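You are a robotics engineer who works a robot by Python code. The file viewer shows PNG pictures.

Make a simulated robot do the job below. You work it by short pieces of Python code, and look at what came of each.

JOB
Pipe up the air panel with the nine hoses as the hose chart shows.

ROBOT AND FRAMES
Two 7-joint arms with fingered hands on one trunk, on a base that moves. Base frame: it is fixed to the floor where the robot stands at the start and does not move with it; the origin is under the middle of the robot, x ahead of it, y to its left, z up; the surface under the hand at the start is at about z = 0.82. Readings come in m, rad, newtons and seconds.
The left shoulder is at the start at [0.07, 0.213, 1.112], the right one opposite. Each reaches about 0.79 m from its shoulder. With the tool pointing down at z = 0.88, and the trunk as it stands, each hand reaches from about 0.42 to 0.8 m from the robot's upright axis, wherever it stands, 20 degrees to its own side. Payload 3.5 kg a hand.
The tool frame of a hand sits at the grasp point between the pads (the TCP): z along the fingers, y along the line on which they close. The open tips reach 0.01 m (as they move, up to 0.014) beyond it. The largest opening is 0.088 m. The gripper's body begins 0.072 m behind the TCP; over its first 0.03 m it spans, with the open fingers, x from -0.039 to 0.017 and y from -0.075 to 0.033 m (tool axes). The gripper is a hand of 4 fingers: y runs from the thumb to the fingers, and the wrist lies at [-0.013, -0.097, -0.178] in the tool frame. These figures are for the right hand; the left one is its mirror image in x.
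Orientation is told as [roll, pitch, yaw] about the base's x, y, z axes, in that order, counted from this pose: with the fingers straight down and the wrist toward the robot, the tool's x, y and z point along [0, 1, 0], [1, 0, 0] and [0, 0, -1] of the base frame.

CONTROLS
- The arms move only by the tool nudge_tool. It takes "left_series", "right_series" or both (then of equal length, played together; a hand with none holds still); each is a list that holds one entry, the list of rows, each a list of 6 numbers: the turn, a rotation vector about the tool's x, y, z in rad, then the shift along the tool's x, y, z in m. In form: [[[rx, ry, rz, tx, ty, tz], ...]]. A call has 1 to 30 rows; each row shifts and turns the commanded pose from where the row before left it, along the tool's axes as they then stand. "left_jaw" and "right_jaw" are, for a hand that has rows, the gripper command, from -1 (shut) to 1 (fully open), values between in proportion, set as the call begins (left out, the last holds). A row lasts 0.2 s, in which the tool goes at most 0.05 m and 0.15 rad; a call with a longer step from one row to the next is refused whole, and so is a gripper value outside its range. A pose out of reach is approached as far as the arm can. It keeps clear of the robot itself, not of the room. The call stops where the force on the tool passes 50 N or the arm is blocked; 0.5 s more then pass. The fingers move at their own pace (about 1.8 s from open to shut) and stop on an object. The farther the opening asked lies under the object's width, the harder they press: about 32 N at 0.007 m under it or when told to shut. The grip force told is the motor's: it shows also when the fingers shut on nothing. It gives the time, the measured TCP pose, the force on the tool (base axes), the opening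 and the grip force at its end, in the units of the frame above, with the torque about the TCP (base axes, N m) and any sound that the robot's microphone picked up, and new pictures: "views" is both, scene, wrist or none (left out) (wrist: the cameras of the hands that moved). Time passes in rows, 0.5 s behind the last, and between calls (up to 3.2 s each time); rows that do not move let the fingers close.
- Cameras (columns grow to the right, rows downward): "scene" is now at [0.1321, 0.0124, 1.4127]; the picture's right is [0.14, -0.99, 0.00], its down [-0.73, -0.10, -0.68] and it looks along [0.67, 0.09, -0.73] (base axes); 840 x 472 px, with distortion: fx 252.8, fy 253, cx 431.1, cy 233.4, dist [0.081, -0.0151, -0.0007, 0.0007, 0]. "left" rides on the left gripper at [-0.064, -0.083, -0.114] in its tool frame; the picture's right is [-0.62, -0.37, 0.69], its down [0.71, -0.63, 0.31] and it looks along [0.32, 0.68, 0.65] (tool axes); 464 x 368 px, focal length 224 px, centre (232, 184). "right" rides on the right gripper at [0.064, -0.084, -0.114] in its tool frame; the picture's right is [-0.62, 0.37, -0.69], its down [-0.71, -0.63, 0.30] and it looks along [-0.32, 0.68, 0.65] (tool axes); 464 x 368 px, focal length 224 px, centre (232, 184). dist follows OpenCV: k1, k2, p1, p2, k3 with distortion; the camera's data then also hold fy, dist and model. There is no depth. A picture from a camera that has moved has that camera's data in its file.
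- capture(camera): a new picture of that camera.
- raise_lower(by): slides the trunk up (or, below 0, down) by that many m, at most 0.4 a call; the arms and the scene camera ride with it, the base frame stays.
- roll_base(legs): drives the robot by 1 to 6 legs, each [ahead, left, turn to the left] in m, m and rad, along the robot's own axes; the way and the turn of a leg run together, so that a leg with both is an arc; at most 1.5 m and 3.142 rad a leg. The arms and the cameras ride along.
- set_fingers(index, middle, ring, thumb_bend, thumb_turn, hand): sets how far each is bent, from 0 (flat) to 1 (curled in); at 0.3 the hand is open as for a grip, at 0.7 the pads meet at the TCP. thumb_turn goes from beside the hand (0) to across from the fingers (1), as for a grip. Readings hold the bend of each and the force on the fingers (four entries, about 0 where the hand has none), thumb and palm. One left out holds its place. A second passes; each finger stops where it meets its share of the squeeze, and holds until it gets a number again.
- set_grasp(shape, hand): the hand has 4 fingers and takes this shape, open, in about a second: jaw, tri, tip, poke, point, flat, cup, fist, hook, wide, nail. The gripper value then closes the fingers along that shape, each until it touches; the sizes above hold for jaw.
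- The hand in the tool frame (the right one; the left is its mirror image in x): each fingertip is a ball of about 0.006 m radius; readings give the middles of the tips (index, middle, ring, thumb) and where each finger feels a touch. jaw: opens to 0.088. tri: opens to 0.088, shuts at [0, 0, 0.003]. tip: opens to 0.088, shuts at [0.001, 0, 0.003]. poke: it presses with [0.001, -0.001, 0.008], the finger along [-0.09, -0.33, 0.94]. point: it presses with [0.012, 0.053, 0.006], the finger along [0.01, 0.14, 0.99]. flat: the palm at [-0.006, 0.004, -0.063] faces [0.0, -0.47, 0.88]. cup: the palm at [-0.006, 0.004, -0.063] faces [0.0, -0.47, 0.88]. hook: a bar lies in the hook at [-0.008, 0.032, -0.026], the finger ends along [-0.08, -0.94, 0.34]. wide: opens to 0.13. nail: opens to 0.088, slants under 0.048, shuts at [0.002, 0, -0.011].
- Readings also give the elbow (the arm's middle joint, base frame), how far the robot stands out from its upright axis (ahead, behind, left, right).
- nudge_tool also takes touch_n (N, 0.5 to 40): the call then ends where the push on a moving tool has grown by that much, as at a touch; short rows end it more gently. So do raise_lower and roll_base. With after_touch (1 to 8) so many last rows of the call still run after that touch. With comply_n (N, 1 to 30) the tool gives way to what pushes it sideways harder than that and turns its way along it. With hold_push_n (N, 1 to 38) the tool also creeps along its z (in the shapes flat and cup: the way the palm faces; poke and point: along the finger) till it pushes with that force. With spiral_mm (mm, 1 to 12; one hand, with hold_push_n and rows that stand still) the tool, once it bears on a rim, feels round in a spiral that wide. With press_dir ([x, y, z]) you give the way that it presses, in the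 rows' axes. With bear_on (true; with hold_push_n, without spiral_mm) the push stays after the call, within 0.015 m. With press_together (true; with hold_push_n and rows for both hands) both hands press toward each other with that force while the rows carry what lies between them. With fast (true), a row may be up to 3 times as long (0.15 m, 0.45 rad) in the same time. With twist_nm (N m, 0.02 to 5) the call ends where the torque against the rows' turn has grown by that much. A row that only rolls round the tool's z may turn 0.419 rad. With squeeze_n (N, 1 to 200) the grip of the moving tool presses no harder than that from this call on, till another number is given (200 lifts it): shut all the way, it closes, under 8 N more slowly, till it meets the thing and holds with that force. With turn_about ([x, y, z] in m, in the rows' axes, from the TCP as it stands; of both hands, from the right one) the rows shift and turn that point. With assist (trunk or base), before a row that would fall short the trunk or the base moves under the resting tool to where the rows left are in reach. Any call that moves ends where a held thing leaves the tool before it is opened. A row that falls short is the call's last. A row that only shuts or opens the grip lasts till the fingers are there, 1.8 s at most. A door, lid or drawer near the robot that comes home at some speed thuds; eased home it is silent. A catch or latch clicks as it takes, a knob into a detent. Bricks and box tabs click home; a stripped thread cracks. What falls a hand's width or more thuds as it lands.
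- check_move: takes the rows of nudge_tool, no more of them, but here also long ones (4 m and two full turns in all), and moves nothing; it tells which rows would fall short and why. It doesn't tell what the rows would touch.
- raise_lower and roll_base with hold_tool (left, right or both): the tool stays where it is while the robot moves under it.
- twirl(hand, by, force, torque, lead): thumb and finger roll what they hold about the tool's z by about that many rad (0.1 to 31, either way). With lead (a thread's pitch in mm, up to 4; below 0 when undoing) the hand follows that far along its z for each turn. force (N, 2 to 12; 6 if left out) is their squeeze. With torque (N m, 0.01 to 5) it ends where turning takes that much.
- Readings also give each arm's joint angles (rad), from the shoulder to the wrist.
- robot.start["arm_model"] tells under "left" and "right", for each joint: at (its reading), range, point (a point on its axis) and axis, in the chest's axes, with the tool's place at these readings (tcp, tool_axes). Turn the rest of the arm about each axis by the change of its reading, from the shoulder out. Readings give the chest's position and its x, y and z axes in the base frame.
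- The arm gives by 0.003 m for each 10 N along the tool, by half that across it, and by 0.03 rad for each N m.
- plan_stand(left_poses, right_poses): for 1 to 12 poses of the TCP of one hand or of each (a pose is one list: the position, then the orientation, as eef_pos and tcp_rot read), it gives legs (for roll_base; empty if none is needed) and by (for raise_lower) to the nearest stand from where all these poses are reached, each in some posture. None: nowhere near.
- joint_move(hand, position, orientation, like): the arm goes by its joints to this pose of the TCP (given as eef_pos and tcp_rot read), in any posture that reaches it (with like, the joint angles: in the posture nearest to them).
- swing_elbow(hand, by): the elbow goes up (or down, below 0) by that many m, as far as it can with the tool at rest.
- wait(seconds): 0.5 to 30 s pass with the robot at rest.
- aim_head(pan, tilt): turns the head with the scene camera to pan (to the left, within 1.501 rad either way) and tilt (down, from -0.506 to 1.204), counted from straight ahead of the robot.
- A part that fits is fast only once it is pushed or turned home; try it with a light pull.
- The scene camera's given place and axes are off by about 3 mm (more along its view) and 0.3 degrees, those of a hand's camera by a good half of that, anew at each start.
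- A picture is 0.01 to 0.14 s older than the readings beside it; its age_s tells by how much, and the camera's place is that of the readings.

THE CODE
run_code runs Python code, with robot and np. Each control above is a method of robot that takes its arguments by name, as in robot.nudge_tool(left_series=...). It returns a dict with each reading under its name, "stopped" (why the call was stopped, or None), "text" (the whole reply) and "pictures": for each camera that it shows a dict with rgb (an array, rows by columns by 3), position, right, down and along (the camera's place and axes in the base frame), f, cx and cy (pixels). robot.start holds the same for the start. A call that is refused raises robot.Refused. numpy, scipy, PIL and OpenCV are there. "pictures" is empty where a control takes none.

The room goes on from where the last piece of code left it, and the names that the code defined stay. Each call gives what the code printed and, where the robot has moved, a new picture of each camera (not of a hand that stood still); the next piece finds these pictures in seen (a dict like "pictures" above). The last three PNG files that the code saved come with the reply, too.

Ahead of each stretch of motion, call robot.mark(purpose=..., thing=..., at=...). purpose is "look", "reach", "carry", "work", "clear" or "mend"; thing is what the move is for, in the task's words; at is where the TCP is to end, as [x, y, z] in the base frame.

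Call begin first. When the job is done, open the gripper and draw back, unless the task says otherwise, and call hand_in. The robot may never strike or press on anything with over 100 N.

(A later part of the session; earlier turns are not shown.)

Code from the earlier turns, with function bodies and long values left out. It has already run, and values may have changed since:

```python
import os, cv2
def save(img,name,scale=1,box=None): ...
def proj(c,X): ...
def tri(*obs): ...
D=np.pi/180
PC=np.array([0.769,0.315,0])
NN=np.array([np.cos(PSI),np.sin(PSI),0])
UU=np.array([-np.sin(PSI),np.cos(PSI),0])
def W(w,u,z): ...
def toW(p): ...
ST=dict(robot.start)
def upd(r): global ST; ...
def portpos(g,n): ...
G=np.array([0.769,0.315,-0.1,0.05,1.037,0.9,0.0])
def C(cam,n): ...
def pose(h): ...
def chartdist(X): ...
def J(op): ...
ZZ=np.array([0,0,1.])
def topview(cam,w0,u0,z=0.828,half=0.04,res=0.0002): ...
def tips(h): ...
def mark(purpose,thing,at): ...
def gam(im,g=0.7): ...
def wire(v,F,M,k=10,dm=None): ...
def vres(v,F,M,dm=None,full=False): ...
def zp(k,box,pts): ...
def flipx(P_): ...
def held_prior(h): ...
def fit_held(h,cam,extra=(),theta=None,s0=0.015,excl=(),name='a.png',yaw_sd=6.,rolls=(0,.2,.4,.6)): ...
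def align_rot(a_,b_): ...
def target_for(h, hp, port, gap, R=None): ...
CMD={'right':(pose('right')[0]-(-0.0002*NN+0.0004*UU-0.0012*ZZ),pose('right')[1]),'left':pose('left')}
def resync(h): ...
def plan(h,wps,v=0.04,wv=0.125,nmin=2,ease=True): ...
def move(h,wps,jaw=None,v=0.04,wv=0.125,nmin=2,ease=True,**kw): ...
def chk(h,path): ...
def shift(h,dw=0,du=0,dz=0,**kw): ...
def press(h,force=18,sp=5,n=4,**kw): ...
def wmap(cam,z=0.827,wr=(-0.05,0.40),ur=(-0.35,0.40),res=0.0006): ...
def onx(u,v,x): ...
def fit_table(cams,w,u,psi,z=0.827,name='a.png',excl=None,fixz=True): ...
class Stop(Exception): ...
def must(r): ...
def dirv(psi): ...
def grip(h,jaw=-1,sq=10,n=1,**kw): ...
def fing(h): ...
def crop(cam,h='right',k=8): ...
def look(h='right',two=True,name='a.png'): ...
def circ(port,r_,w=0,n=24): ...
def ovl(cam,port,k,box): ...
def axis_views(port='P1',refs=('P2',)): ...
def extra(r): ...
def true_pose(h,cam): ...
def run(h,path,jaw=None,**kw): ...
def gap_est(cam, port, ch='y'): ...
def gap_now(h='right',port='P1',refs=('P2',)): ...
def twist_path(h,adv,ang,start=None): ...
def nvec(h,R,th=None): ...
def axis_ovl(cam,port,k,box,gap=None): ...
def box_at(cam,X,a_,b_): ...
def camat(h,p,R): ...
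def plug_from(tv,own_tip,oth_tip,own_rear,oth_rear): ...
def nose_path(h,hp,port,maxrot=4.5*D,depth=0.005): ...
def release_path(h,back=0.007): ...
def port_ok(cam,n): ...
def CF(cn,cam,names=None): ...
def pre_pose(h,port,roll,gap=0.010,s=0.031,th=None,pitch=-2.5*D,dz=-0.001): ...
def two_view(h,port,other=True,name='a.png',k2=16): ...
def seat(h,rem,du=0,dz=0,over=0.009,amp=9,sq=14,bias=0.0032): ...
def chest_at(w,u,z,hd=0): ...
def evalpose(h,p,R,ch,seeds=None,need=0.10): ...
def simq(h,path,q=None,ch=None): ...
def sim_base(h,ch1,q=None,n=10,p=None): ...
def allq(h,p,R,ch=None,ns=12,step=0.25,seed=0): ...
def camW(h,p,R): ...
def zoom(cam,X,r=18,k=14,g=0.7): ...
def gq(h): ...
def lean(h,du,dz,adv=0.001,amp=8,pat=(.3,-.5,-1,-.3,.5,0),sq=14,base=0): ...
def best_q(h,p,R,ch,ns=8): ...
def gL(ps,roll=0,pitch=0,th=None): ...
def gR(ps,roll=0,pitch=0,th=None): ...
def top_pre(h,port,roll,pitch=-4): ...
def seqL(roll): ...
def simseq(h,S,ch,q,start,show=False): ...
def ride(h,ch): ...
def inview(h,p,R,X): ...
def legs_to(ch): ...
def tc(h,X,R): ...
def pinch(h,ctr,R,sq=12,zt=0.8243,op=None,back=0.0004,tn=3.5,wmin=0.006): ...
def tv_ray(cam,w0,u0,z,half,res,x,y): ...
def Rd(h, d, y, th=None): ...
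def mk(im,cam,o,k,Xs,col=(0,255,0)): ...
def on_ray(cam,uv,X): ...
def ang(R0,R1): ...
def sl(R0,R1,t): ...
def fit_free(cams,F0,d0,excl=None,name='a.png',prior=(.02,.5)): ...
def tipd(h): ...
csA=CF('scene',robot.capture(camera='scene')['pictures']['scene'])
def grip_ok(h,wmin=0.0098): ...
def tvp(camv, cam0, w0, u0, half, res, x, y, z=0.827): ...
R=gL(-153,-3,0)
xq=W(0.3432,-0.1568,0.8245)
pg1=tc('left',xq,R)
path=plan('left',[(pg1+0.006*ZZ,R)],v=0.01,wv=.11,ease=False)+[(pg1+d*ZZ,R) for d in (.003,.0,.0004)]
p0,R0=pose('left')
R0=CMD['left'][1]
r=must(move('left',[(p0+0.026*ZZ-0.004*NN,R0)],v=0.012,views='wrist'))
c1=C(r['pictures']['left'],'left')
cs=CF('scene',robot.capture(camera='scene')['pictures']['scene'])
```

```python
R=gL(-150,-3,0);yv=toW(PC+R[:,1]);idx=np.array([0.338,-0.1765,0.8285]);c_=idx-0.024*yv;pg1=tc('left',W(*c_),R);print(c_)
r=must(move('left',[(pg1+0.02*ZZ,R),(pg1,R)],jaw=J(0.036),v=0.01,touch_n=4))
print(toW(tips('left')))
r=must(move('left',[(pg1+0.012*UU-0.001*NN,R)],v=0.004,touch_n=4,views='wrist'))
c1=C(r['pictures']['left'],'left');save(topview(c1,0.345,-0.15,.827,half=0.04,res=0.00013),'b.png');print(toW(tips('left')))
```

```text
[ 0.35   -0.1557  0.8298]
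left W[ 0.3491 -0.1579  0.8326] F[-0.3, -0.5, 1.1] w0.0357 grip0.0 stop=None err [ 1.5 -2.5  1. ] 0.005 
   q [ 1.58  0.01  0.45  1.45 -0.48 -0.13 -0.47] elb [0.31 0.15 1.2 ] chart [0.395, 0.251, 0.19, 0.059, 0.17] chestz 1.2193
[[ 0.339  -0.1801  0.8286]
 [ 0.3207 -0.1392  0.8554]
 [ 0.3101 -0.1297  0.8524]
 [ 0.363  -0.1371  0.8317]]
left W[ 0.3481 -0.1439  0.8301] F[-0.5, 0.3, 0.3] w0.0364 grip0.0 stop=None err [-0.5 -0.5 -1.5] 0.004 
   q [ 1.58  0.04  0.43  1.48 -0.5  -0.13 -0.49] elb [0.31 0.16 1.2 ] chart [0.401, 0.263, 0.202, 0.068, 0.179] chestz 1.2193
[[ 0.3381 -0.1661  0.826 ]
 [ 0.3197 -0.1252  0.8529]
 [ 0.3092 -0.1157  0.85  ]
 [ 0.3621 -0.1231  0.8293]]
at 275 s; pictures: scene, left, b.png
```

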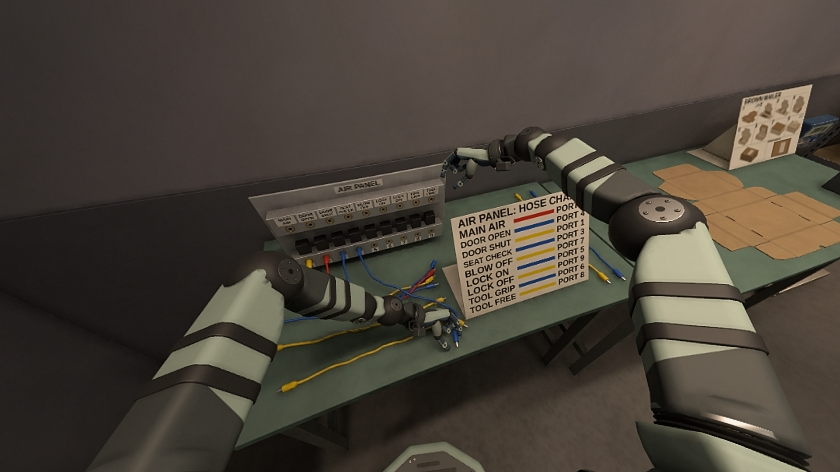

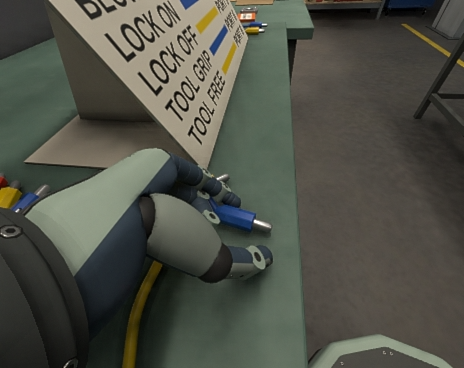

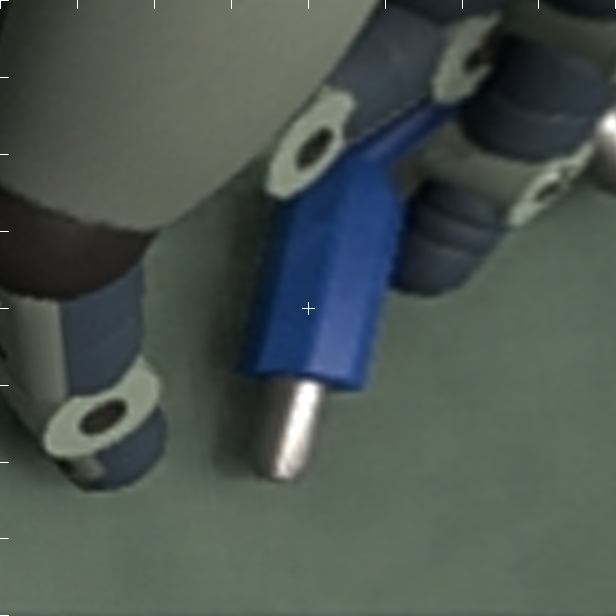

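```python
R=gL(-177,-3,0);xq=W(0.3402,-0.1525,0.8245);p0,R0=CMD['left'];pg1=tc('left',xq,R)
path=plan('left',[(p0+0.012*ZZ-0.004*UU,sl(R0,R,.1)),(pg1+0.016*ZZ,R)],v=0.01,wv=.12);print(simq('left',path+[(pg1,R)]))
HPL=np.array([[0,.04,-.03],[0,.04,-.06],[.039,.033,-.075],[.039,.033,-.1],[-.017,.033,-.075],[-.017,.033,-.1],[.039,.02,-.05]])
print(np.round([chartdist(x) for x in pg1+HPL@R.T],3))
r=must(run('left',path,jaw=J(0.023),touch_n=5,views='wrist'))
c1=C(r['pictures']['left'],'left');cs=CF('scene',robot.capture(camera='scene')['pictures']['scene'])
save(np.hstack([topview(c1,0.34,-0.1525,.827,half=0.05,res=0.00015),topview(cs,0.34,-0.1525,.827,half=0.05,res=0.00015)]),'b.png');print(toW(tips('left')))
```

```text
(array([ 1.4088, -0.1037,  0.4501,  0.9058, -0.5568, -0.795 , -0.5412]), 0.3, 0.141, 0.0)
[0.02  0.013 0.032 0.037 0.027 0.021 0.034]
left W[ 0.337  -0.1522  0.8429] F[1.0, -0.7, 0.6] w0.0237 grip0.1 stop=None err [-0.9  1.   0.6] 0.005 
   q [ 1.48 -0.1   0.44  1.   -0.56 -0.76 -0.53] elb [0.32 0.12 1.17] chart [0.368, 0.206, 0.141, 0.06, 0.148] chestz 1.2203
  refs ['T1', 'T2', 'T3', 'T4', 'T5', 'T6', 'T7', 'T8', 'T9', 'P5', 'P6', 'P7', 'P8', 'P9'] camfix scene [-0.   0.1 -0.  -0.7  0.2 -0.2] [-0.05  0.02 -0.02  0.01  0.02 -0.03  0.04 -0.06 -0.03 -0.03 -0.03 -0.   -0.09 -0.02 -0.02 -0.04 -0.05  0.01  0.16 -0.05  0.1   0.01 -0.01  0.14  0.02 -0.01
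 -0.    0.1 ]
[[ 0.3389 -0.1699  0.8401]
 [ 0.3043 -0.1486  0.867 ]
 [ 0.2897 -0.1448  0.8632]
 [ 0.3401 -0.1339  0.8415]]
at 277 s; pictures: scene, left, b.png
```

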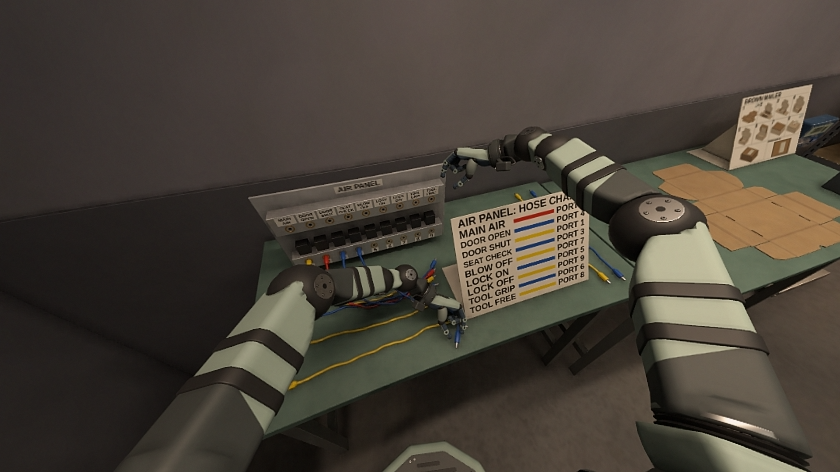

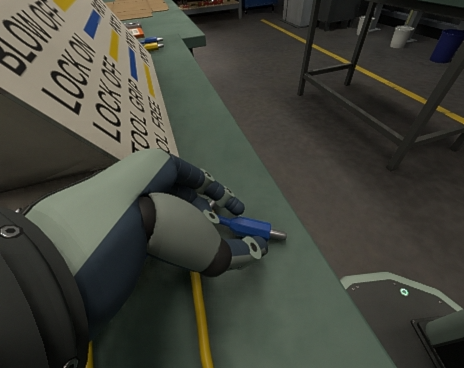

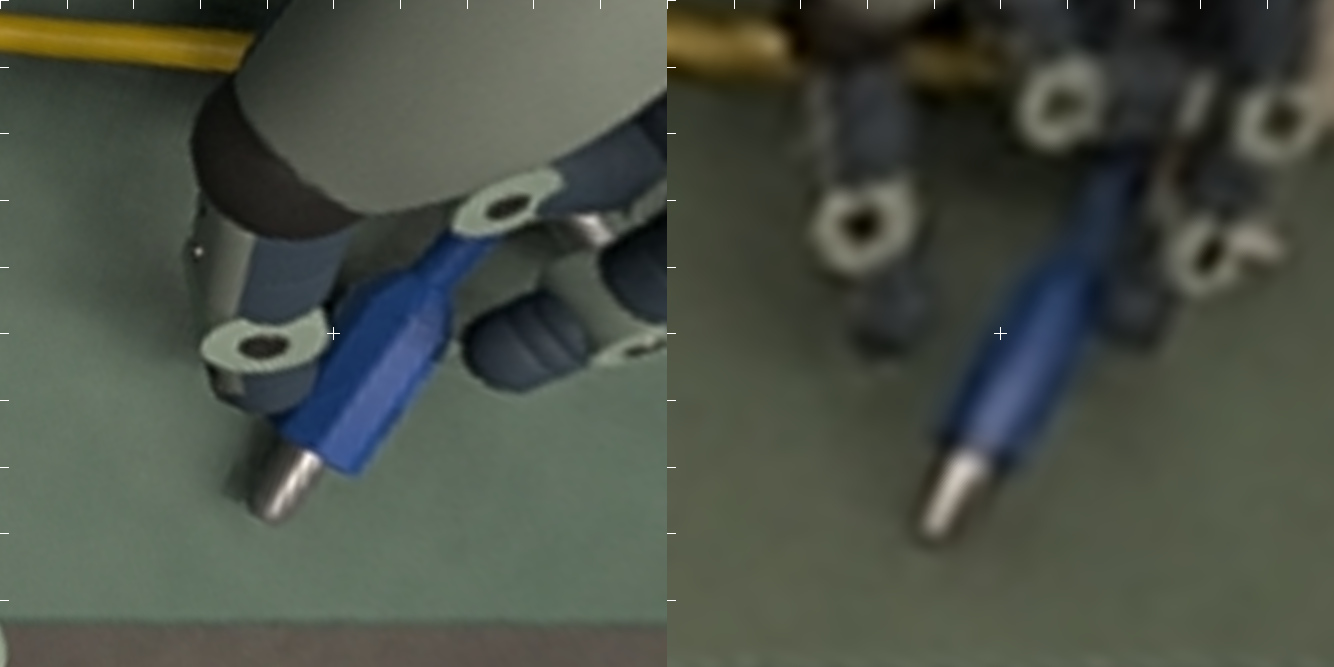

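```python
xq=W(0.3445,-0.1535,0.8240);pg1=tc('left',xq,R)
path=[(pg1+d*ZZ,R) for d in (.012,.007,.003,.0,.0004)]
r=run('left',path,touch_n=3.5,after_touch=1);print(toW(tips('left')));fing('left')
p0,R0=CMD['left'];pm=pose('left')[0];p1=np.r_[p0[:2],max(p0[2],pm[2]-0.0007)]+0.003*UU
r=run('left',[(p1,R0)]*5,jaw=-1,squeeze_n=10,views='wrist');print(grip_ok('left'),toW(tips('left')))
save(cv2.resize(gam(r['pictures']['left']['rgb'][170:270,184:324],0.7),None,fx=7,fy=7,interpolation=cv2.INTER_CUBIC),'a.png')
```

```text
left W[ 0.3421 -0.155   0.8413] F[0.4, 0.3, 0.8] w0.0242 grip0.0 stop=None err [-0.1 -0.7 15.1] 0.007 
   q [ 1.48 -0.1   0.44  1.01 -0.57 -0.74 -0.53] elb [0.32 0.12 1.17] chart [0.368, 0.206, 0.142, 0.06, 0.148] chestz 1.2203
[[ 0.3441 -0.1726  0.8386]
 [ 0.3095 -0.1512  0.8654]
 [ 0.2955 -0.1491  0.8606]
 [ 0.3453 -0.1367  0.8398]]
   tips [-0.0008, 0.0176, 0.0033] [0.0001, -0.0184, 0.0032] ff [0.2, 0.0, 0.0, 0.0, 0.0, 0.0] touch [[0.0034, 0.0284, -0.007], None, None, None] t 278.8
left W[ 0.3418 -0.1524  0.8417] F[0.9, -0.6, 2.7] w0.0000 grip3.8 stop=None err [-0.3 -0.4  0.4] 0.000 
   q [ 1.48 -0.1   0.43  1.02 -0.57 -0.74 -0.54] elb [0.32 0.12 1.17] chart [0.369, 0.208, 0.143, 0.062, 0.15] chestz 1.2203
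   gq: no touch
   tipd [-1.3 10.5  0.2] 10.6 ff [0.0, 0.0, 0.0, 0.0, 0.0, 0.1]
False [[ 0.3461 -0.1573  0.8402]
 [ 0.3092 -0.1485  0.8658]
 [ 0.2943 -0.1453  0.8616]
 [ 0.3455 -0.1468  0.84  ]]
at 280 s; pictures: scene, left, a.png
```

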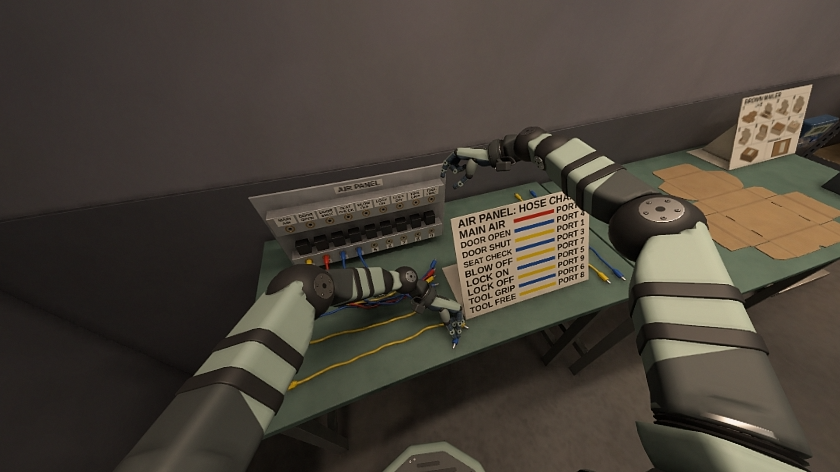

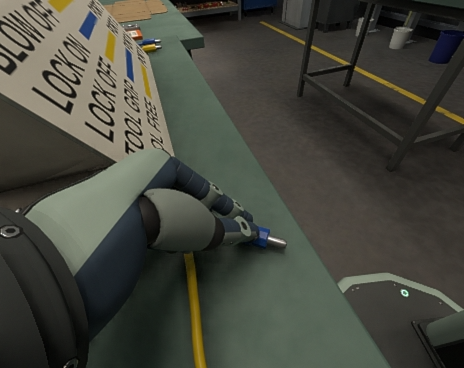

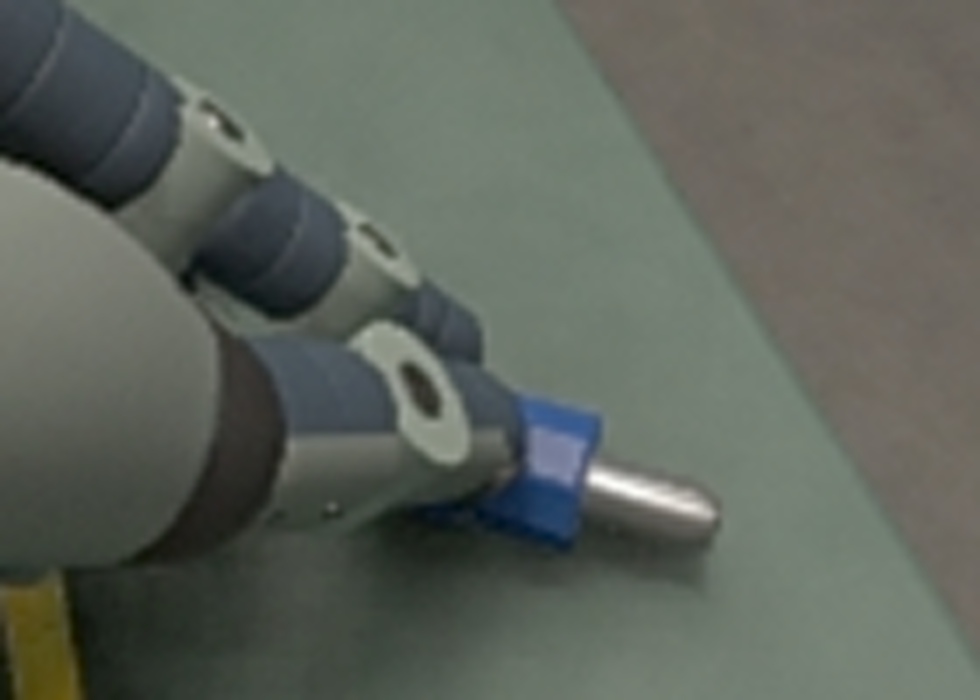

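```python
print(ST['text'][:1500])
r=upd(robot.wait(seconds=1.0));print([l for l in r['text'].split('\n') if 'force' in l or 'torque' in l])
cs2=robot.capture(camera='scene')['pictures']['scene']
A=cv2.resize(gam(csA['rgb'][255:355,410:510]),None,fx=7,fy=7,interpolation=cv2.INTER_CUBIC);B=cv2.resize(gam(cs2['rgb'][255:355,410:510]),None,fx=7,fy=7,interpolation=cv2.INTER_CUBIC)
save(np.hstack([A,B]),'a.png')
c2_=C(cs2,'scene')
for cam_ in (C(csA['raw'],'scene'),c2_):
    print(np.round(proj(cam_,np.array([W(.308,-.619,.82),W(.155,-.197,1.084)])),2))
g0=cv2.cvtColor(csA['rgb'],cv2.COLOR_RGB2GRAY).astype(np.float32)[225:300,470:580];g1=cv2.cvtColor(cs2['rgb'],cv2.COLOR_RGB2GRAY).astype(np.float32)[225:300,470:580];print(cv2.phaseCorrelate(g0,g1))
```

```text
time: 280.4
left_eef_pos: [0.4193, 0.2005, 0.8417]
left_tcp_rot: [-0.764, 0.047, -1.624]
left_contact_force: [0.9, -0.6, 2.7]
left_mean force: [0.54, -0.24, 2.23]
left_wrist_torque: [-0.04, -0.03, -0.01]
left_width: 0.0
left_grip_force: 3.8
left_shape: tip
left_bend: [0.67, 0.93, 0.95, 0.7, 1.0]
left_finger forces: [0.0, 0.0, 0.0, 0.0, 0.0, 0.1]
left_fingertips: [[-0.0024, 0.0048, 0.004], [0.0071, -0.0032, -0.04], [0.0209, -0.0054, -0.0473], [-0.0011, -0.0057, 0.0038]]
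left_joint angles: [1.484, -0.096, 0.433, 1.016, -0.571, -0.738, -0.536]
left_elbow: [0.4659, 0.4694, 1.1682]
right_eef_pos: [0.68, 0.0983, 1.1393]
right_tcp_rot: [0.448, -0.376, 0.416]
right_contact_force: [0.1, 0.9, 0.0]
right_mean force: [0.12, 0.11, -0.15]
right_wrist_torque: [-0.02, 0.05, 0.03]
right_width: 0.0321
right_grip_force: 0.1
right_shape: tip
right_bend: [0.56, 0.93, 0.95, 0.55, 1.0]
right_finger forces: [0.0, 0.1, 0.0, 0.0, 0.0, 0.1]
right_fingertips: [[0.0001, 0.0213, 0.0027], [-0.0075, -0.0038, -0.0391], [-0.0205, -0.0061, -0.046], [-0.0001, -0.0217, 0.0023]]
right_joint angles: [1.815, 0.447, 1.1, 0.773, 0.14, -0.923, -1.026]
right_elbow: [0.2893, 0.0169, 1.2781]
left joints allow a turn about the tool's z of: [0.349, -1.222]
trunk travel left (down, up): [-0.783, 0.057]
robot x, y, heading: [0.0672, 0.4266, -0.342]
stands out: [0.736, 0.265, 0.27, 0.388]
chest position: [0.0736, 0.4261, 1.2203]
chest axes: [[0.9434, -0.3316, -0.0041], [0.3316, 0.9434, 0.0008], [0.0036, -0.0021, 1.0]]
head pa
['left_contact_force: [-0.8, 0.4, 3.7]', 'left_mean force: [0.48, -0.08, 3.11]', 'left_wrist_torque: [-0.01, 0.01, 0.0]', 'left_grip_force: 9.7', 'left_finger forces: [0.0, 0.1, 0.0, 0.1, 0.0, 0.1]', 'right_contact_force: [-0.7, -1.2, -0.4]', 'right_mean force: [0.23, 0.06, -0.02]', 'right_wrist_torque: [0.0, 0.02, 0.03]', 'right_grip_force: 0.1', 'right_finger forces: [0.0, 0.1, 0.0, 0.1, 0.0, 0.0]']
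[[588.3  280.52]
 [449.89 218.16]]
[[588.3  280.49]
 [449.75 218.16]]
((-0.06307667069086875, 0.5474632926450624), 0.9869973986413744)
at 281 s; pictures: scene, a.png
```

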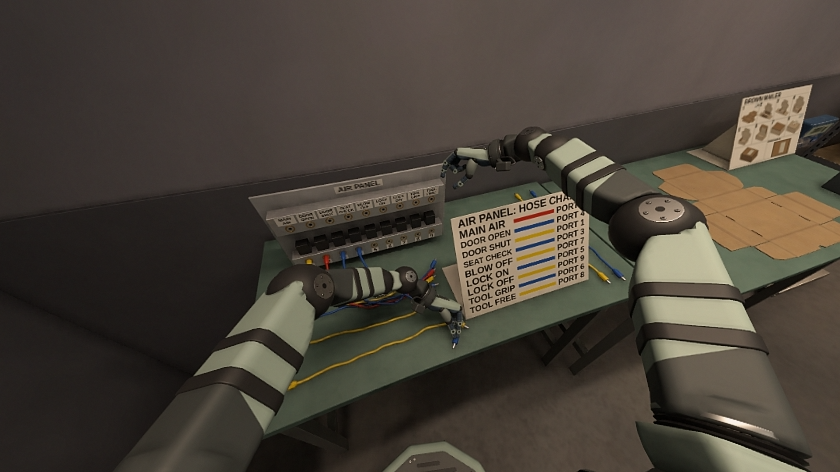

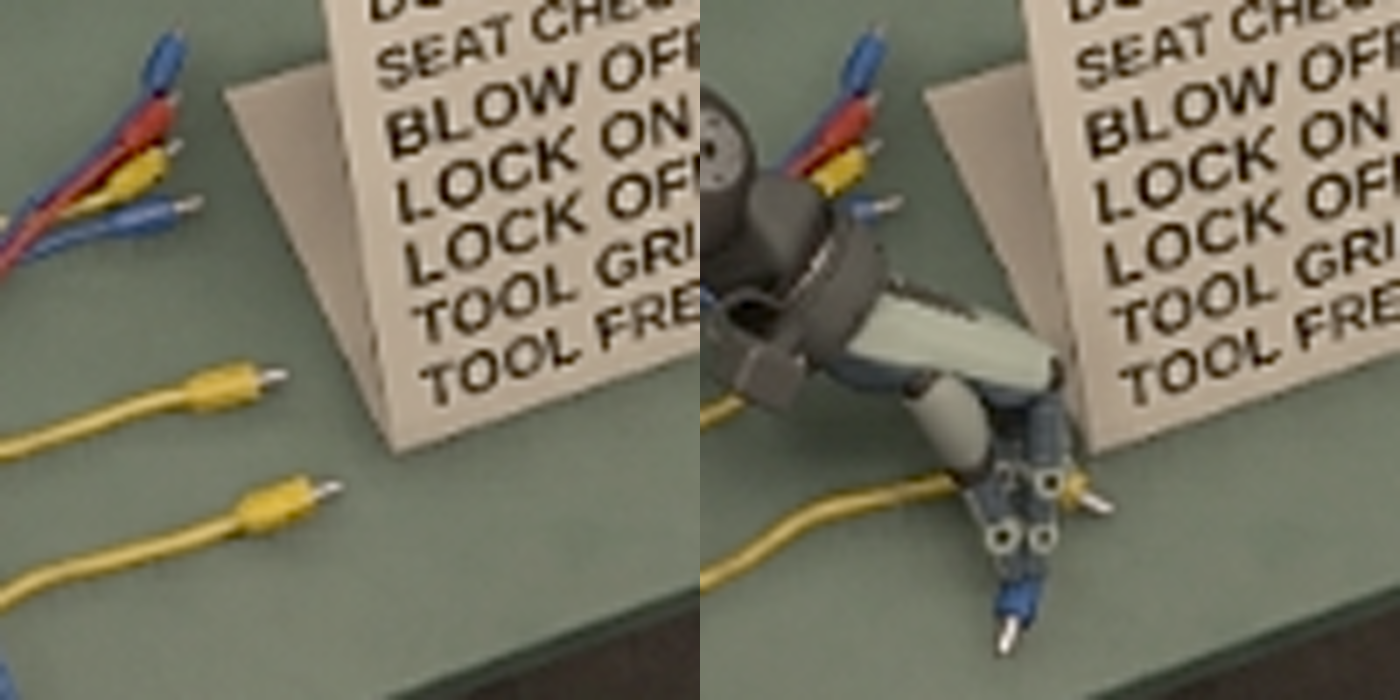

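```python
p0,R0=CMD['left']
r=must(run('left',[(p0+0.001*ZZ,R0)]*3,jaw=J(0.024),views='wrist'))
c1=C(r['pictures']['left'],'left');cs=CF('scene',robot.capture(camera='scene')['pictures']['scene'])
save(np.hstack([topview(c1,0.345,-0.152,.827,half=0.05,res=0.00015),topview(cs,0.345,-0.152,.827,half=0.05,res=0.00015)]),'b.png');print(toW(tips('left')),ST['left_mean force'])
```

```text
left W[ 0.3418 -0.1522  0.8421] F[0.3, 0.1, 0.0] w0.0251 grip0.1 stop=None err [-0.3 -0.2 -0.2] 0.004 
   q [ 1.48 -0.1   0.43  1.02 -0.57 -0.74 -0.54] elb [0.32 0.12 1.17] chart [0.369, 0.208, 0.143, 0.063, 0.15] chestz 1.2203
  refs ['T1', 'T2', 'T3', 'T4', 'T5', 'T6', 'T7', 'T8', 'T9', 'P5', 'P6', 'P7', 'P8', 'P9'] camfix scene [-0.   0.1 -0.  -0.7  0.3 -0.2] [-0.06  0.02 -0.01  0.03  0.01 -0.02  0.02 -0.07 -0.03 -0.03 -0.03 -0.01 -0.08 -0.01 -0.02 -0.04 -0.05  0.01  0.16 -0.06  0.09 -0.   -0.02  0.13  0.03 -0.01
  0.01  0.12]
[[ 0.3433 -0.1702  0.8387]
 [ 0.3105 -0.1482  0.8662]
 [ 0.2952 -0.1455  0.8607]
 [ 0.3445 -0.1332  0.8415]] [0.09, 0.08, 0.15]
at 283 s; pictures: scene, left, b.png
```

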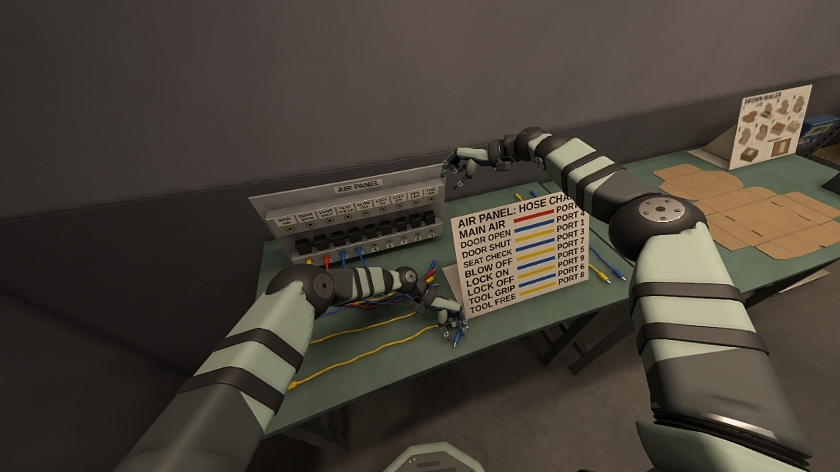

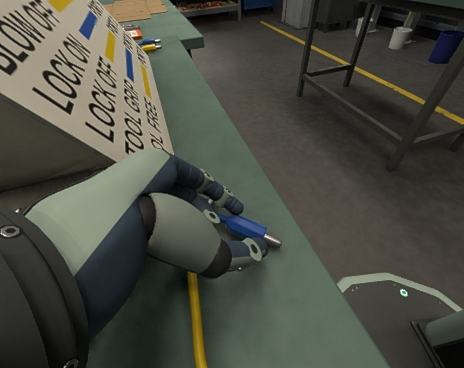

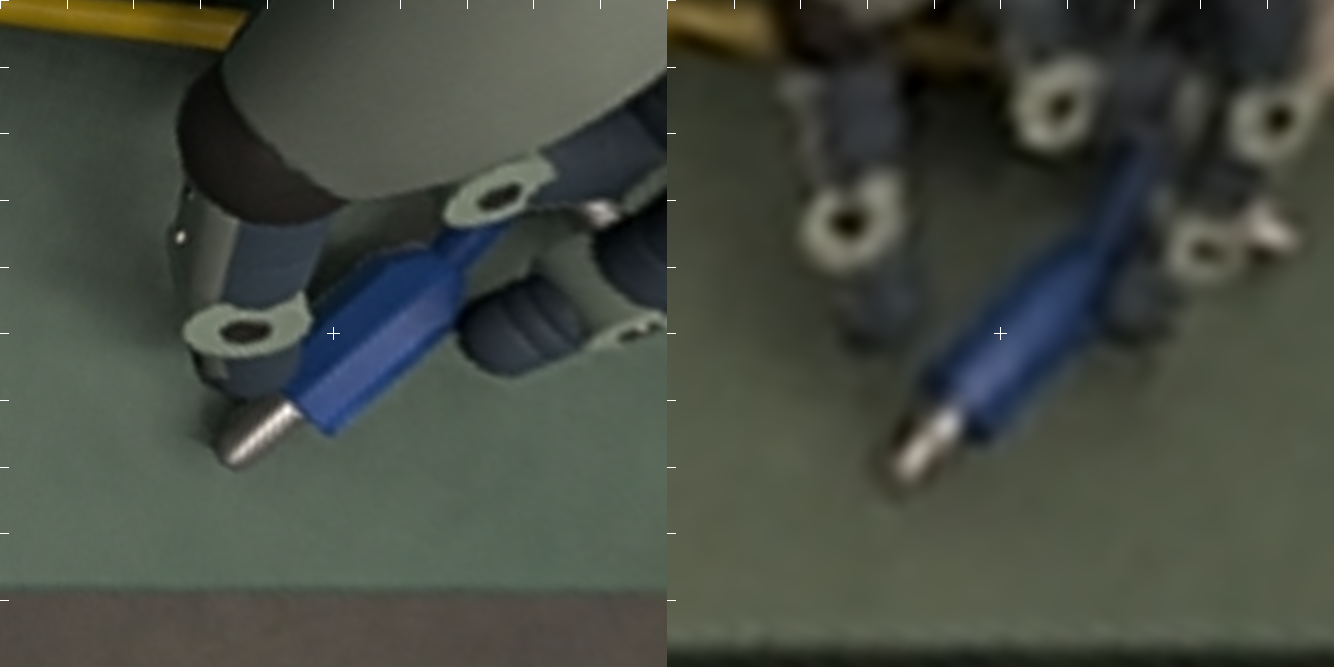

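```python
Pp=[]
for a_,b_ in (((228,457),(236,475)),((306,407),(288,415)),((447,258),(425,252))):
    X,e=tri(tv_ray(c1,.345,-.152,.827,.05,.00015,*a_),tv_ray(cs,.345,-.152,.827,.05,.00015,*b_));Pp.append(X);print(toW(X),e)
d_=Pp[0]-Pp[2];d_/=np.linalg.norm(d_);print(toW(PC+d_),np.arctan2(d_@UU,d_@NN)/D,np.arcsin(d_[2])/D)
xq=Pp[1]-0.015*d_;print(toW(xq))
g=np.array(np.meshgrid([-.017,.01,.039],np.linspace(-.075,.033,7),[-.072,-.085,-.102])).reshape(3,-1).T
HPL=np.vstack([g,[[x,y,z] for x in (-.01,.015,.039) for y in (-.02,0,.02,.04) for z in (-.035,-.05,-.06)]])
for ps_ in (-205,-215):
  for th in (56,62,68,74):
    R=gL(ps_,-3,0,th);pg1=tc('left',xq,R);p0,R0=CMD['left']
    path=plan('left',[(p0+.012*ZZ,sl(R0,R,.15)),(pg1+.02*ZZ,R),(pg1,R)],v=.01)
    print(ps_,th,'hand-chart %.3f'%min(chartdist(x) for x in pg1+HPL@R.T),'path %.3f'%min(chartdist(x) for p,Rr in path for x in p+HPL@Rr.T),simq('left',path))
```

```text
[ 0.365  -0.1382  0.8228] [0.0001, 0.0001]
[ 0.3565 -0.1464  0.8271] [0.0014, 0.0014]
[ 0.3336 -0.1655  0.8311] [0.0009, 0.0009]
[ 0.7395  0.6444 -0.1945] 138.92855244512003 -11.217177615421093
[ 0.3454 -0.1561  0.83  ]
-205 56 hand-chart 0.002 path 0.000 (array([ 1.3112, -0.2987,  0.415 ,  0.5125, -0.5333, -1.2194, -0.7971]), 0.1, 0.074, 0.0)
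-205 62 hand-chart 0.010 path 0.000 (array([ 1.4605, -0.3023,  0.2983,  0.7602, -0.6031, -0.976 , -0.8114]), 0.1, 0.081, 0.0)
-205 68 hand-chart 0.016 path 0.001 (array([ 1.5787, -0.3306,  0.2251,  0.9505, -0.614 , -0.7753, -0.8737]), 0.07, 0.091, 0.0)
-205 74 hand-chart 0.020 path 0.002 (array([ 1.6742, -0.3647,  0.1826,  1.1078, -0.6054, -0.5993, -0.9474]), 0.04, 0.104, 0.0)
-215 56 hand-chart 0.003 path 0.001 (array([ 1.1969, -0.3814,  0.4888,  0.2094, -0.014 , -1.5047, -1.3276]), 0.02, 0.049, 0.029)
-215 62 hand-chart 0.010 path 0.000 (array([ 1.3356, -0.3488,  0.3428,  0.5044, -0.5681, -1.2365, -0.9138]), 0.05, 0.058, 0.0)
-215 68 hand-chart 0.017 path 0.000 (array([ 1.489 , -0.3572,  0.2282,  0.7598, -0.648 , -0.9788, -0.9293]), 0.04, 0.07, 0.0)
-215 74 hand-chart 0.021 path 0.001 (array([ 1.6094, -0.3814,  0.1762,  0.9621, -0.6402, -0.7736, -1.018 ]), 0.02, 0.085, 0.001)
at 283 s; pictures: none, as the robot has not moved
```

```python
R=gL(-210,-2,0,68);xq=W(0.3456,-0.1558,0.8287);pg1=tc('left',xq,R);p0,R0=CMD['left']
path=plan('left',[(p0+.010*ZZ-0.008*NN+0.004*UU,gL(-180,-3,0,60)),(pg1+.022*ZZ-0.004*NN,gL(-200,-2,0,68)),(pg1+.016*ZZ,R)],v=.01,wv=.12)
print(np.round([min(chartdist(x) for x in p+HPL@Rr.T) for p,Rr in path],3));c=chk('left',path+[(pg1,R)]);assert 'every row' in c['text']
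r=must(run('left',path,jaw=J(0.028),touch_n=6,views='wrist'))
c1=C(r['pictures']['left'],'left');cs=CF('scene',robot.capture(camera='scene')['pictures']['scene'])
save(np.hstack([topview(c1,0.3456,-0.1558,.83,half=0.05,res=0.00015),topview(cs,0.3456,-0.1558,.83,half=0.05,res=0.00015)]),'b.png');print(toW(tips('left')))
```

```text
[0.009 0.011 0.017 0.022 0.025 0.028 0.025 0.023]
every row is in reach
left W[ 0.3449 -0.1566  0.8466] F[0.2, 0.3, -0.4] w0.0282 grip0.0 stop=None err [ 0.   0.6 -0.6] 0.008 
   q [ 1.6  -0.33  0.25  0.94 -0.63 -0.86 -0.91] elb [0.35 0.07 1.2 ] chart [0.344, 0.152, 0.086, 0.063, 0.149] chestz 1.2203
  refs ['T1', 'T2', 'T3', 'T4', 'T5', 'T6', 'T7', 'T8', 'T9', 'P5', 'P6', 'P7', 'P8', 'P9'] camfix scene [-0.   0.1 -0.1 -0.7  0.3 -0.4] [-0.09  0.03 -0.03  0.02  0.03  0.02  0.05 -0.08 -0.06 -0.02 -0.01 -0.03 -0.08 -0.01 -0.05 -0.04 -0.05  0.02  0.14 -0.06  0.09 -0.01  0.01  0.15  0.05 -0.04
  0.03  0.11]
[[ 0.3553 -0.1745  0.8431]
 [ 0.3259 -0.1649  0.8805]
 [ 0.3109 -0.1717  0.8809]
 [ 0.335  -0.139   0.8454]]
at 285 s; pictures: scene, left, b.png
```

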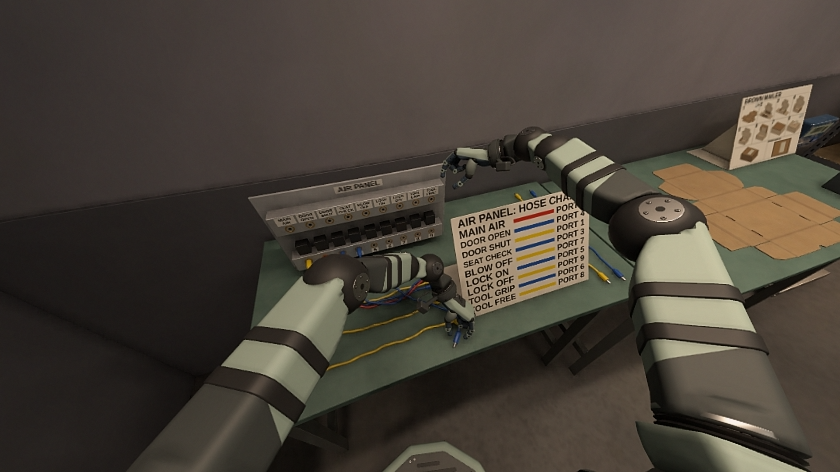

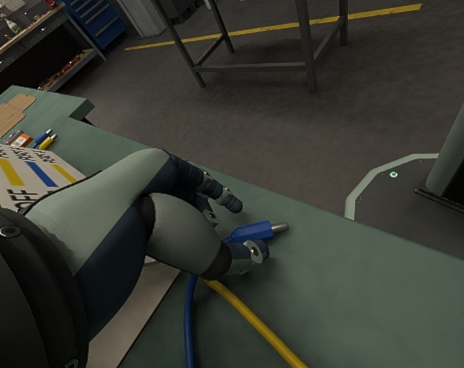

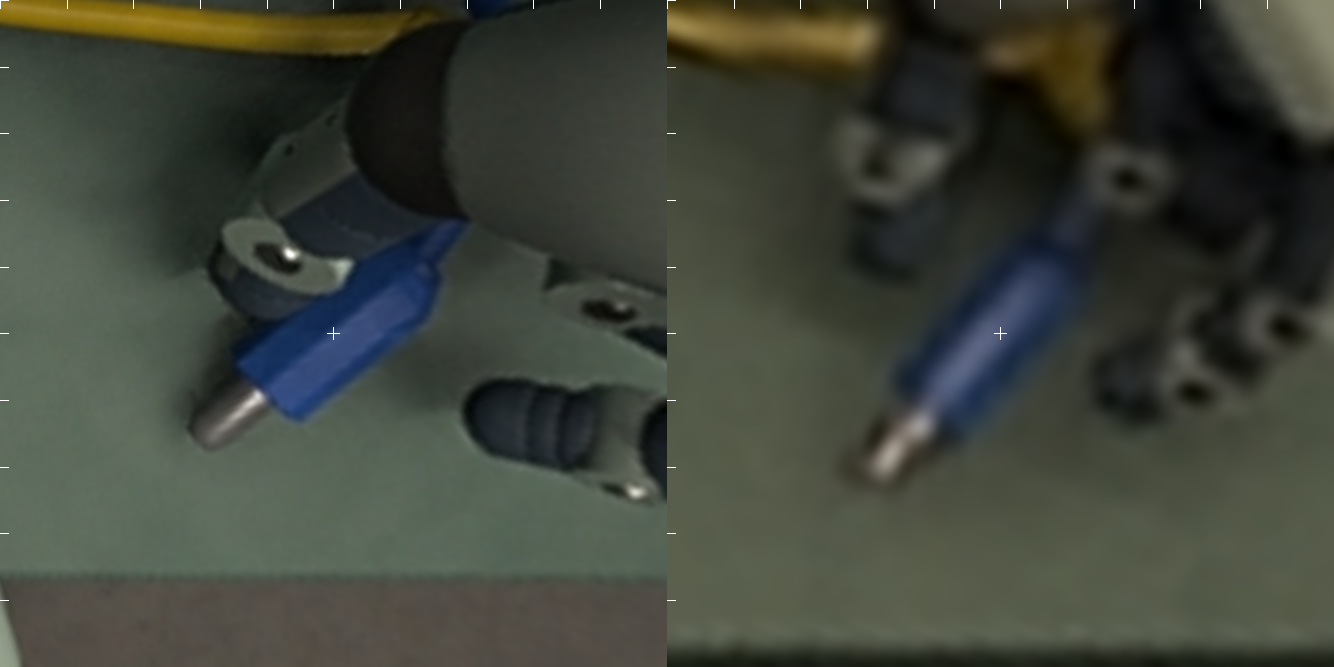

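```python
R=gL(-213,-2,0,68);xq=W(0.3450,-0.1552,0.8283);pg1=tc('left',xq,R)
r=run('left',[(pg1+d*ZZ,R) for d in (.013,.008,.004,.0015,0)],touch_n=5);print(toW(tips('left')))
assert toW(tips('left'))[[0,3],2].mean()<0.8305
p0,R0=CMD['left']
r=run('left',[(p0,R0)]*5,jaw=-1,squeeze_n=10,views='wrist');print(grip_ok('left'),toW(tips('left')))
save(cv2.resize(gam(r['pictures']['left']['rgb'][170:270,184:324],0.7),None,fx=7,fy=7,interpolation=cv2.INTER_CUBIC),'a.png')
```

```text
left W[ 0.3437 -0.1571  0.8305] F[-1.0, -0.3, 1.7] w0.0287 grip0.0 stop=None err [-0.6 -0.4 -0.3] 0.005 
   q [ 1.51 -0.34  0.25  0.82 -0.62 -0.93 -0.95] elb [0.36 0.06 1.17] chart [0.337, 0.144, 0.076, 0.058, 0.141] chestz 1.2203
[[ 0.3551 -0.1744  0.8269]
 [ 0.3254 -0.1664  0.8645]
 [ 0.3107 -0.1739  0.865 ]
 [ 0.3329 -0.1401  0.8293]]
left W[ 0.3433 -0.1569  0.8306] F[-0.8, 0.2, 0.3] w0.0115 grip4.2 stop=None err [-0.9 -0.2 -0.2] 0.003 
   q [ 1.51 -0.34  0.25  0.82 -0.62 -0.93 -0.95] elb [0.36 0.06 1.17] chart [0.337, 0.144, 0.076, 0.057, 0.141] chestz 1.2203
   gq (out,fwd mm) index (-3.1, -0.4) thumb (-0.7, 0.3) span 12.6 width 0.0115
   tipd [-1.4 20.5  1.5] 20.6 ff [3.1, 0.0, 0.0, 0.0, 3.3, 0.0]
False [[ 0.3507 -0.1643  0.8278]
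 [ 0.3221 -0.1691  0.8713]
 [ 0.309  -0.1755  0.8718]
 [ 0.338  -0.1482  0.8294]]
at 289 s; pictures: scene, left, a.png
```

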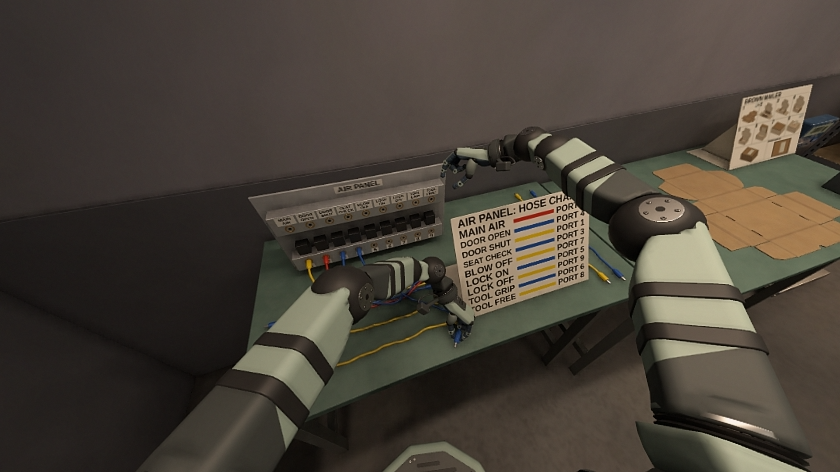

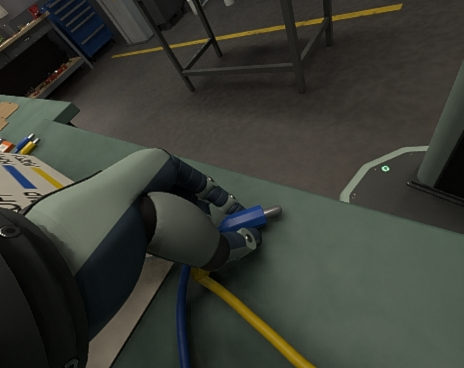

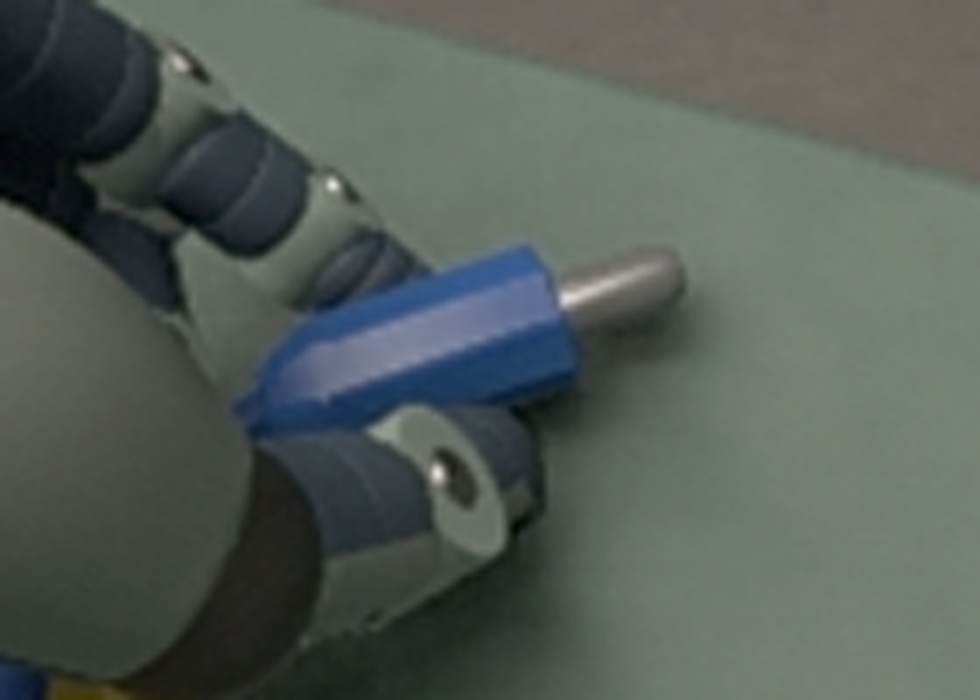

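```python
p0,R0=CMD['left'];p1=p0+0.0037*ZZ
r=must(run('left',[(p0,R0),(p0+.001*ZZ,R0),(p1,R0)],jaw=J(0.021)))
p1=p1+0.7*(p1-pose('left')[0])*[0,0,1]
r=run('left',[(p1,R0)]*4,jaw=-1,squeeze_n=10,views='wrist');print(grip_ok('left'),toW(tips('left')))
def gview(h,r=None,name='a.png'):
    im=(r or robot.capture(camera=h))['pictures'][h]['rgb']
    if h=='right': im=im[:,::-1]
    im=cv2.resize(gam(im[185:255,210:300],0.7),None,fx=11,fy=11,interpolation=cv2.INTER_CUBIC)
    for dy in (-1.5,0,1.5): cv2.line(im,(int((249-210+.5)*11)-12,int((212.2+dy-185)*11)),(int((249-210+.5)*11)+12,int((212.2+dy-185)*11)),(0,255,0) if dy==0 else (255,255,0),1)
    if name: save(im,name)
    return im
gview('left',r);
```

```text
left W[ 0.3449 -0.1551  0.8343] F[0.5, 0.0, -1.3] w0.0223 grip0.1 stop=None err [ 1.   1.7 -0.1] 0.002 
   q [ 1.53 -0.34  0.25  0.85 -0.63 -0.92 -0.95] elb [0.35 0.06 1.18] chart [0.338, 0.145, 0.078, 0.059, 0.143] chestz 1.2202
left W[ 0.3447 -0.1552  0.8343] F[-0.1, -0.8, -0.2] w0.0093 grip9.0 stop=None err [ 0.8  1.6 -0.2] 0.002 
   q [ 1.53 -0.34  0.25  0.85 -0.63 -0.92 -0.95] elb [0.35 0.06 1.18] chart [0.338, 0.145, 0.078, 0.059, 0.143] chestz 1.2203
   gq (out,fwd mm) index (0.6, 0.8) thumb (-0.4, 0.3) span 15.4 width 0.0093
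   tipd [-0.8 21.8  0.7] 21.8 ff [8.7, 0.0, 0.0, 0.0, 9.1, 0.1]
False [[ 0.3515 -0.163   0.8315]
 [ 0.3242 -0.1674  0.8746]
 [ 0.3109 -0.1728  0.8751]
 [ 0.3388 -0.1453  0.8326]]
at 293 s; pictures: scene, left, a.png
```

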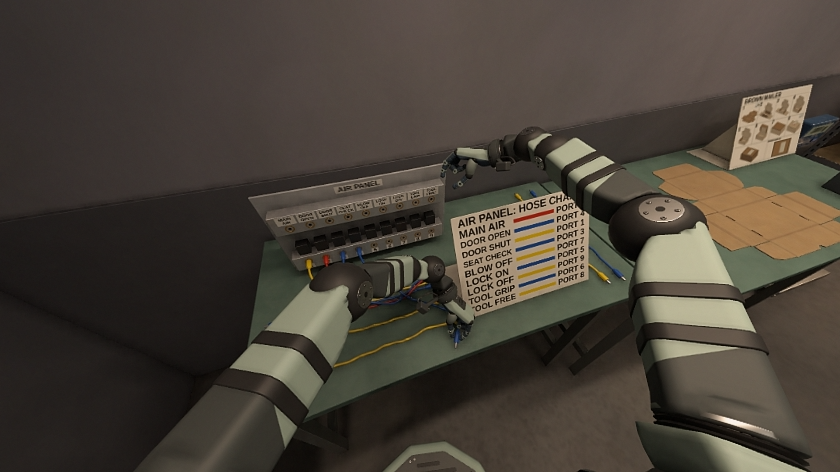

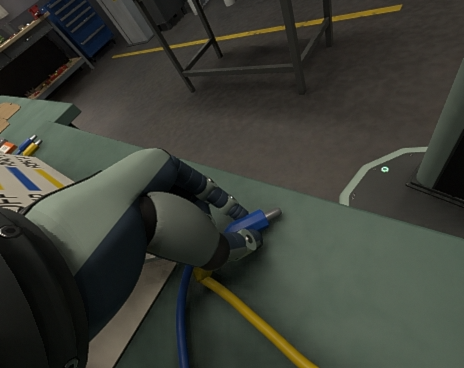

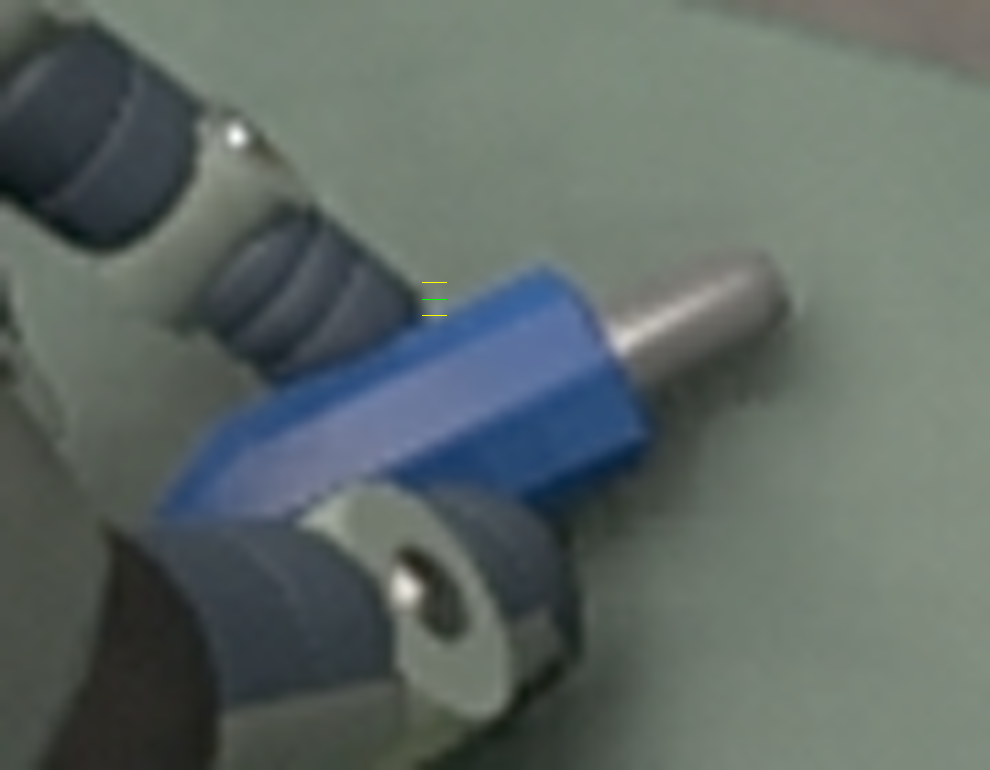

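```python
def grip_ok(h):
    o=gq(h);v,dd=tipd(h);f=ST[h+'_finger forces'];fm=(f[0]+f[4])/2;w0=ST[h+'_width']+0.00035*fm
    print('   tipd',v,dd,'ff',f,'w0 %.4f'%w0)
    return o is not None and w0>=0.0112 and abs(o[0][0]+o[1][0])/2<1.7 and abs(v[0])<5
print(grip_ok('left'))
p0,R0=CMD['left'];pp,Rp=pre_pose('left','T2',-45*D,gap=0.012,th=57*D,pitch=-4*D,dz=0.0)
wps=[(p0+.03*ZZ-0.005*NN+0.008*UU,gL(-200,-2,0,68)),(W(.335,-.09,.89),gL(-150,-2,0,62)),(W(.22,.02,0.985),gL(-75,-18,0,58)),(W(.09,.135,1.033),gL(-8,-43,-4,57)),(pp,Rp)]
path=plan('left',wps,v=.04,wv=.14);print(len(path),simq('left',path));c=chk('left',path)
print(np.round([np.linalg.norm(p-(portpos(G,'P4')-.03*NN)) for p,R in path],2),np.round([min(chartdist(x) for x in p+HPL@Rr.T) for p,Rr in path[:8]],3),camW('left',pp,Rp))
assert 'every row' in c['text']
mark('carry','blue hose from port 4 to DOOR OPEN',pp)
r=must(run('left',path[:10],jaw=-1,squeeze_n=7,views='wrist'));gview('left',r)
ok=grip_ok('left');print(ok)
```

```text
gq (out,fwd mm) index (0.6, 0.8) thumb (-0.4, 0.3) span 15.4 width 0.0093
   tipd [-0.8 21.8  0.7] 21.8 ff [8.7, 0.0, 0.0, 0.0, 9.1, 0.1] w0 0.0124
True
30 (array([ 2.3123,  0.3125,  0.2009,  1.5551,  0.3535, -0.3422,  1.8323]), 0.08, 0.09, 0.0)
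every row is in reach
[0.38 0.38 0.37 0.37 0.36 0.36 0.35 0.34 0.33 0.32 0.31 0.3  0.29 0.27 0.26 0.24 0.23 0.22 0.21 0.2  0.2  0.19 0.19 0.19 0.19 0.18 0.18 0.18 0.17 0.17] [0.026 0.034 0.036 0.035 0.041 0.054 0.069 0.083] [0.0421 0.1846 1.1815]
left W[ 0.3277 -0.076   0.8996] F[-1.0, -0.6, -0.3] w0.0103 grip7.2 stop=None err [0.4 0.4 0.2] 0.008 
   q [ 2.01  0.08  0.3   1.97 -0.41  0.2  -0.46] elb [0.32 0.18 1.32] chart [0.47, 0.328, 0.278, 0.134, 0.246] chestz 1.2182
   gq (out,fwd mm) index (1.1, 0.3) thumb (1.8, 0.5) span 14.7 width 0.0103
   tipd [-0.8 21.8  0.7] 21.8 ff [6.0, 0.0, 0.0, 0.1, 5.5, 0.0] w0 0.0123
True
at 296 s; pictures: scene, left, a.png
```

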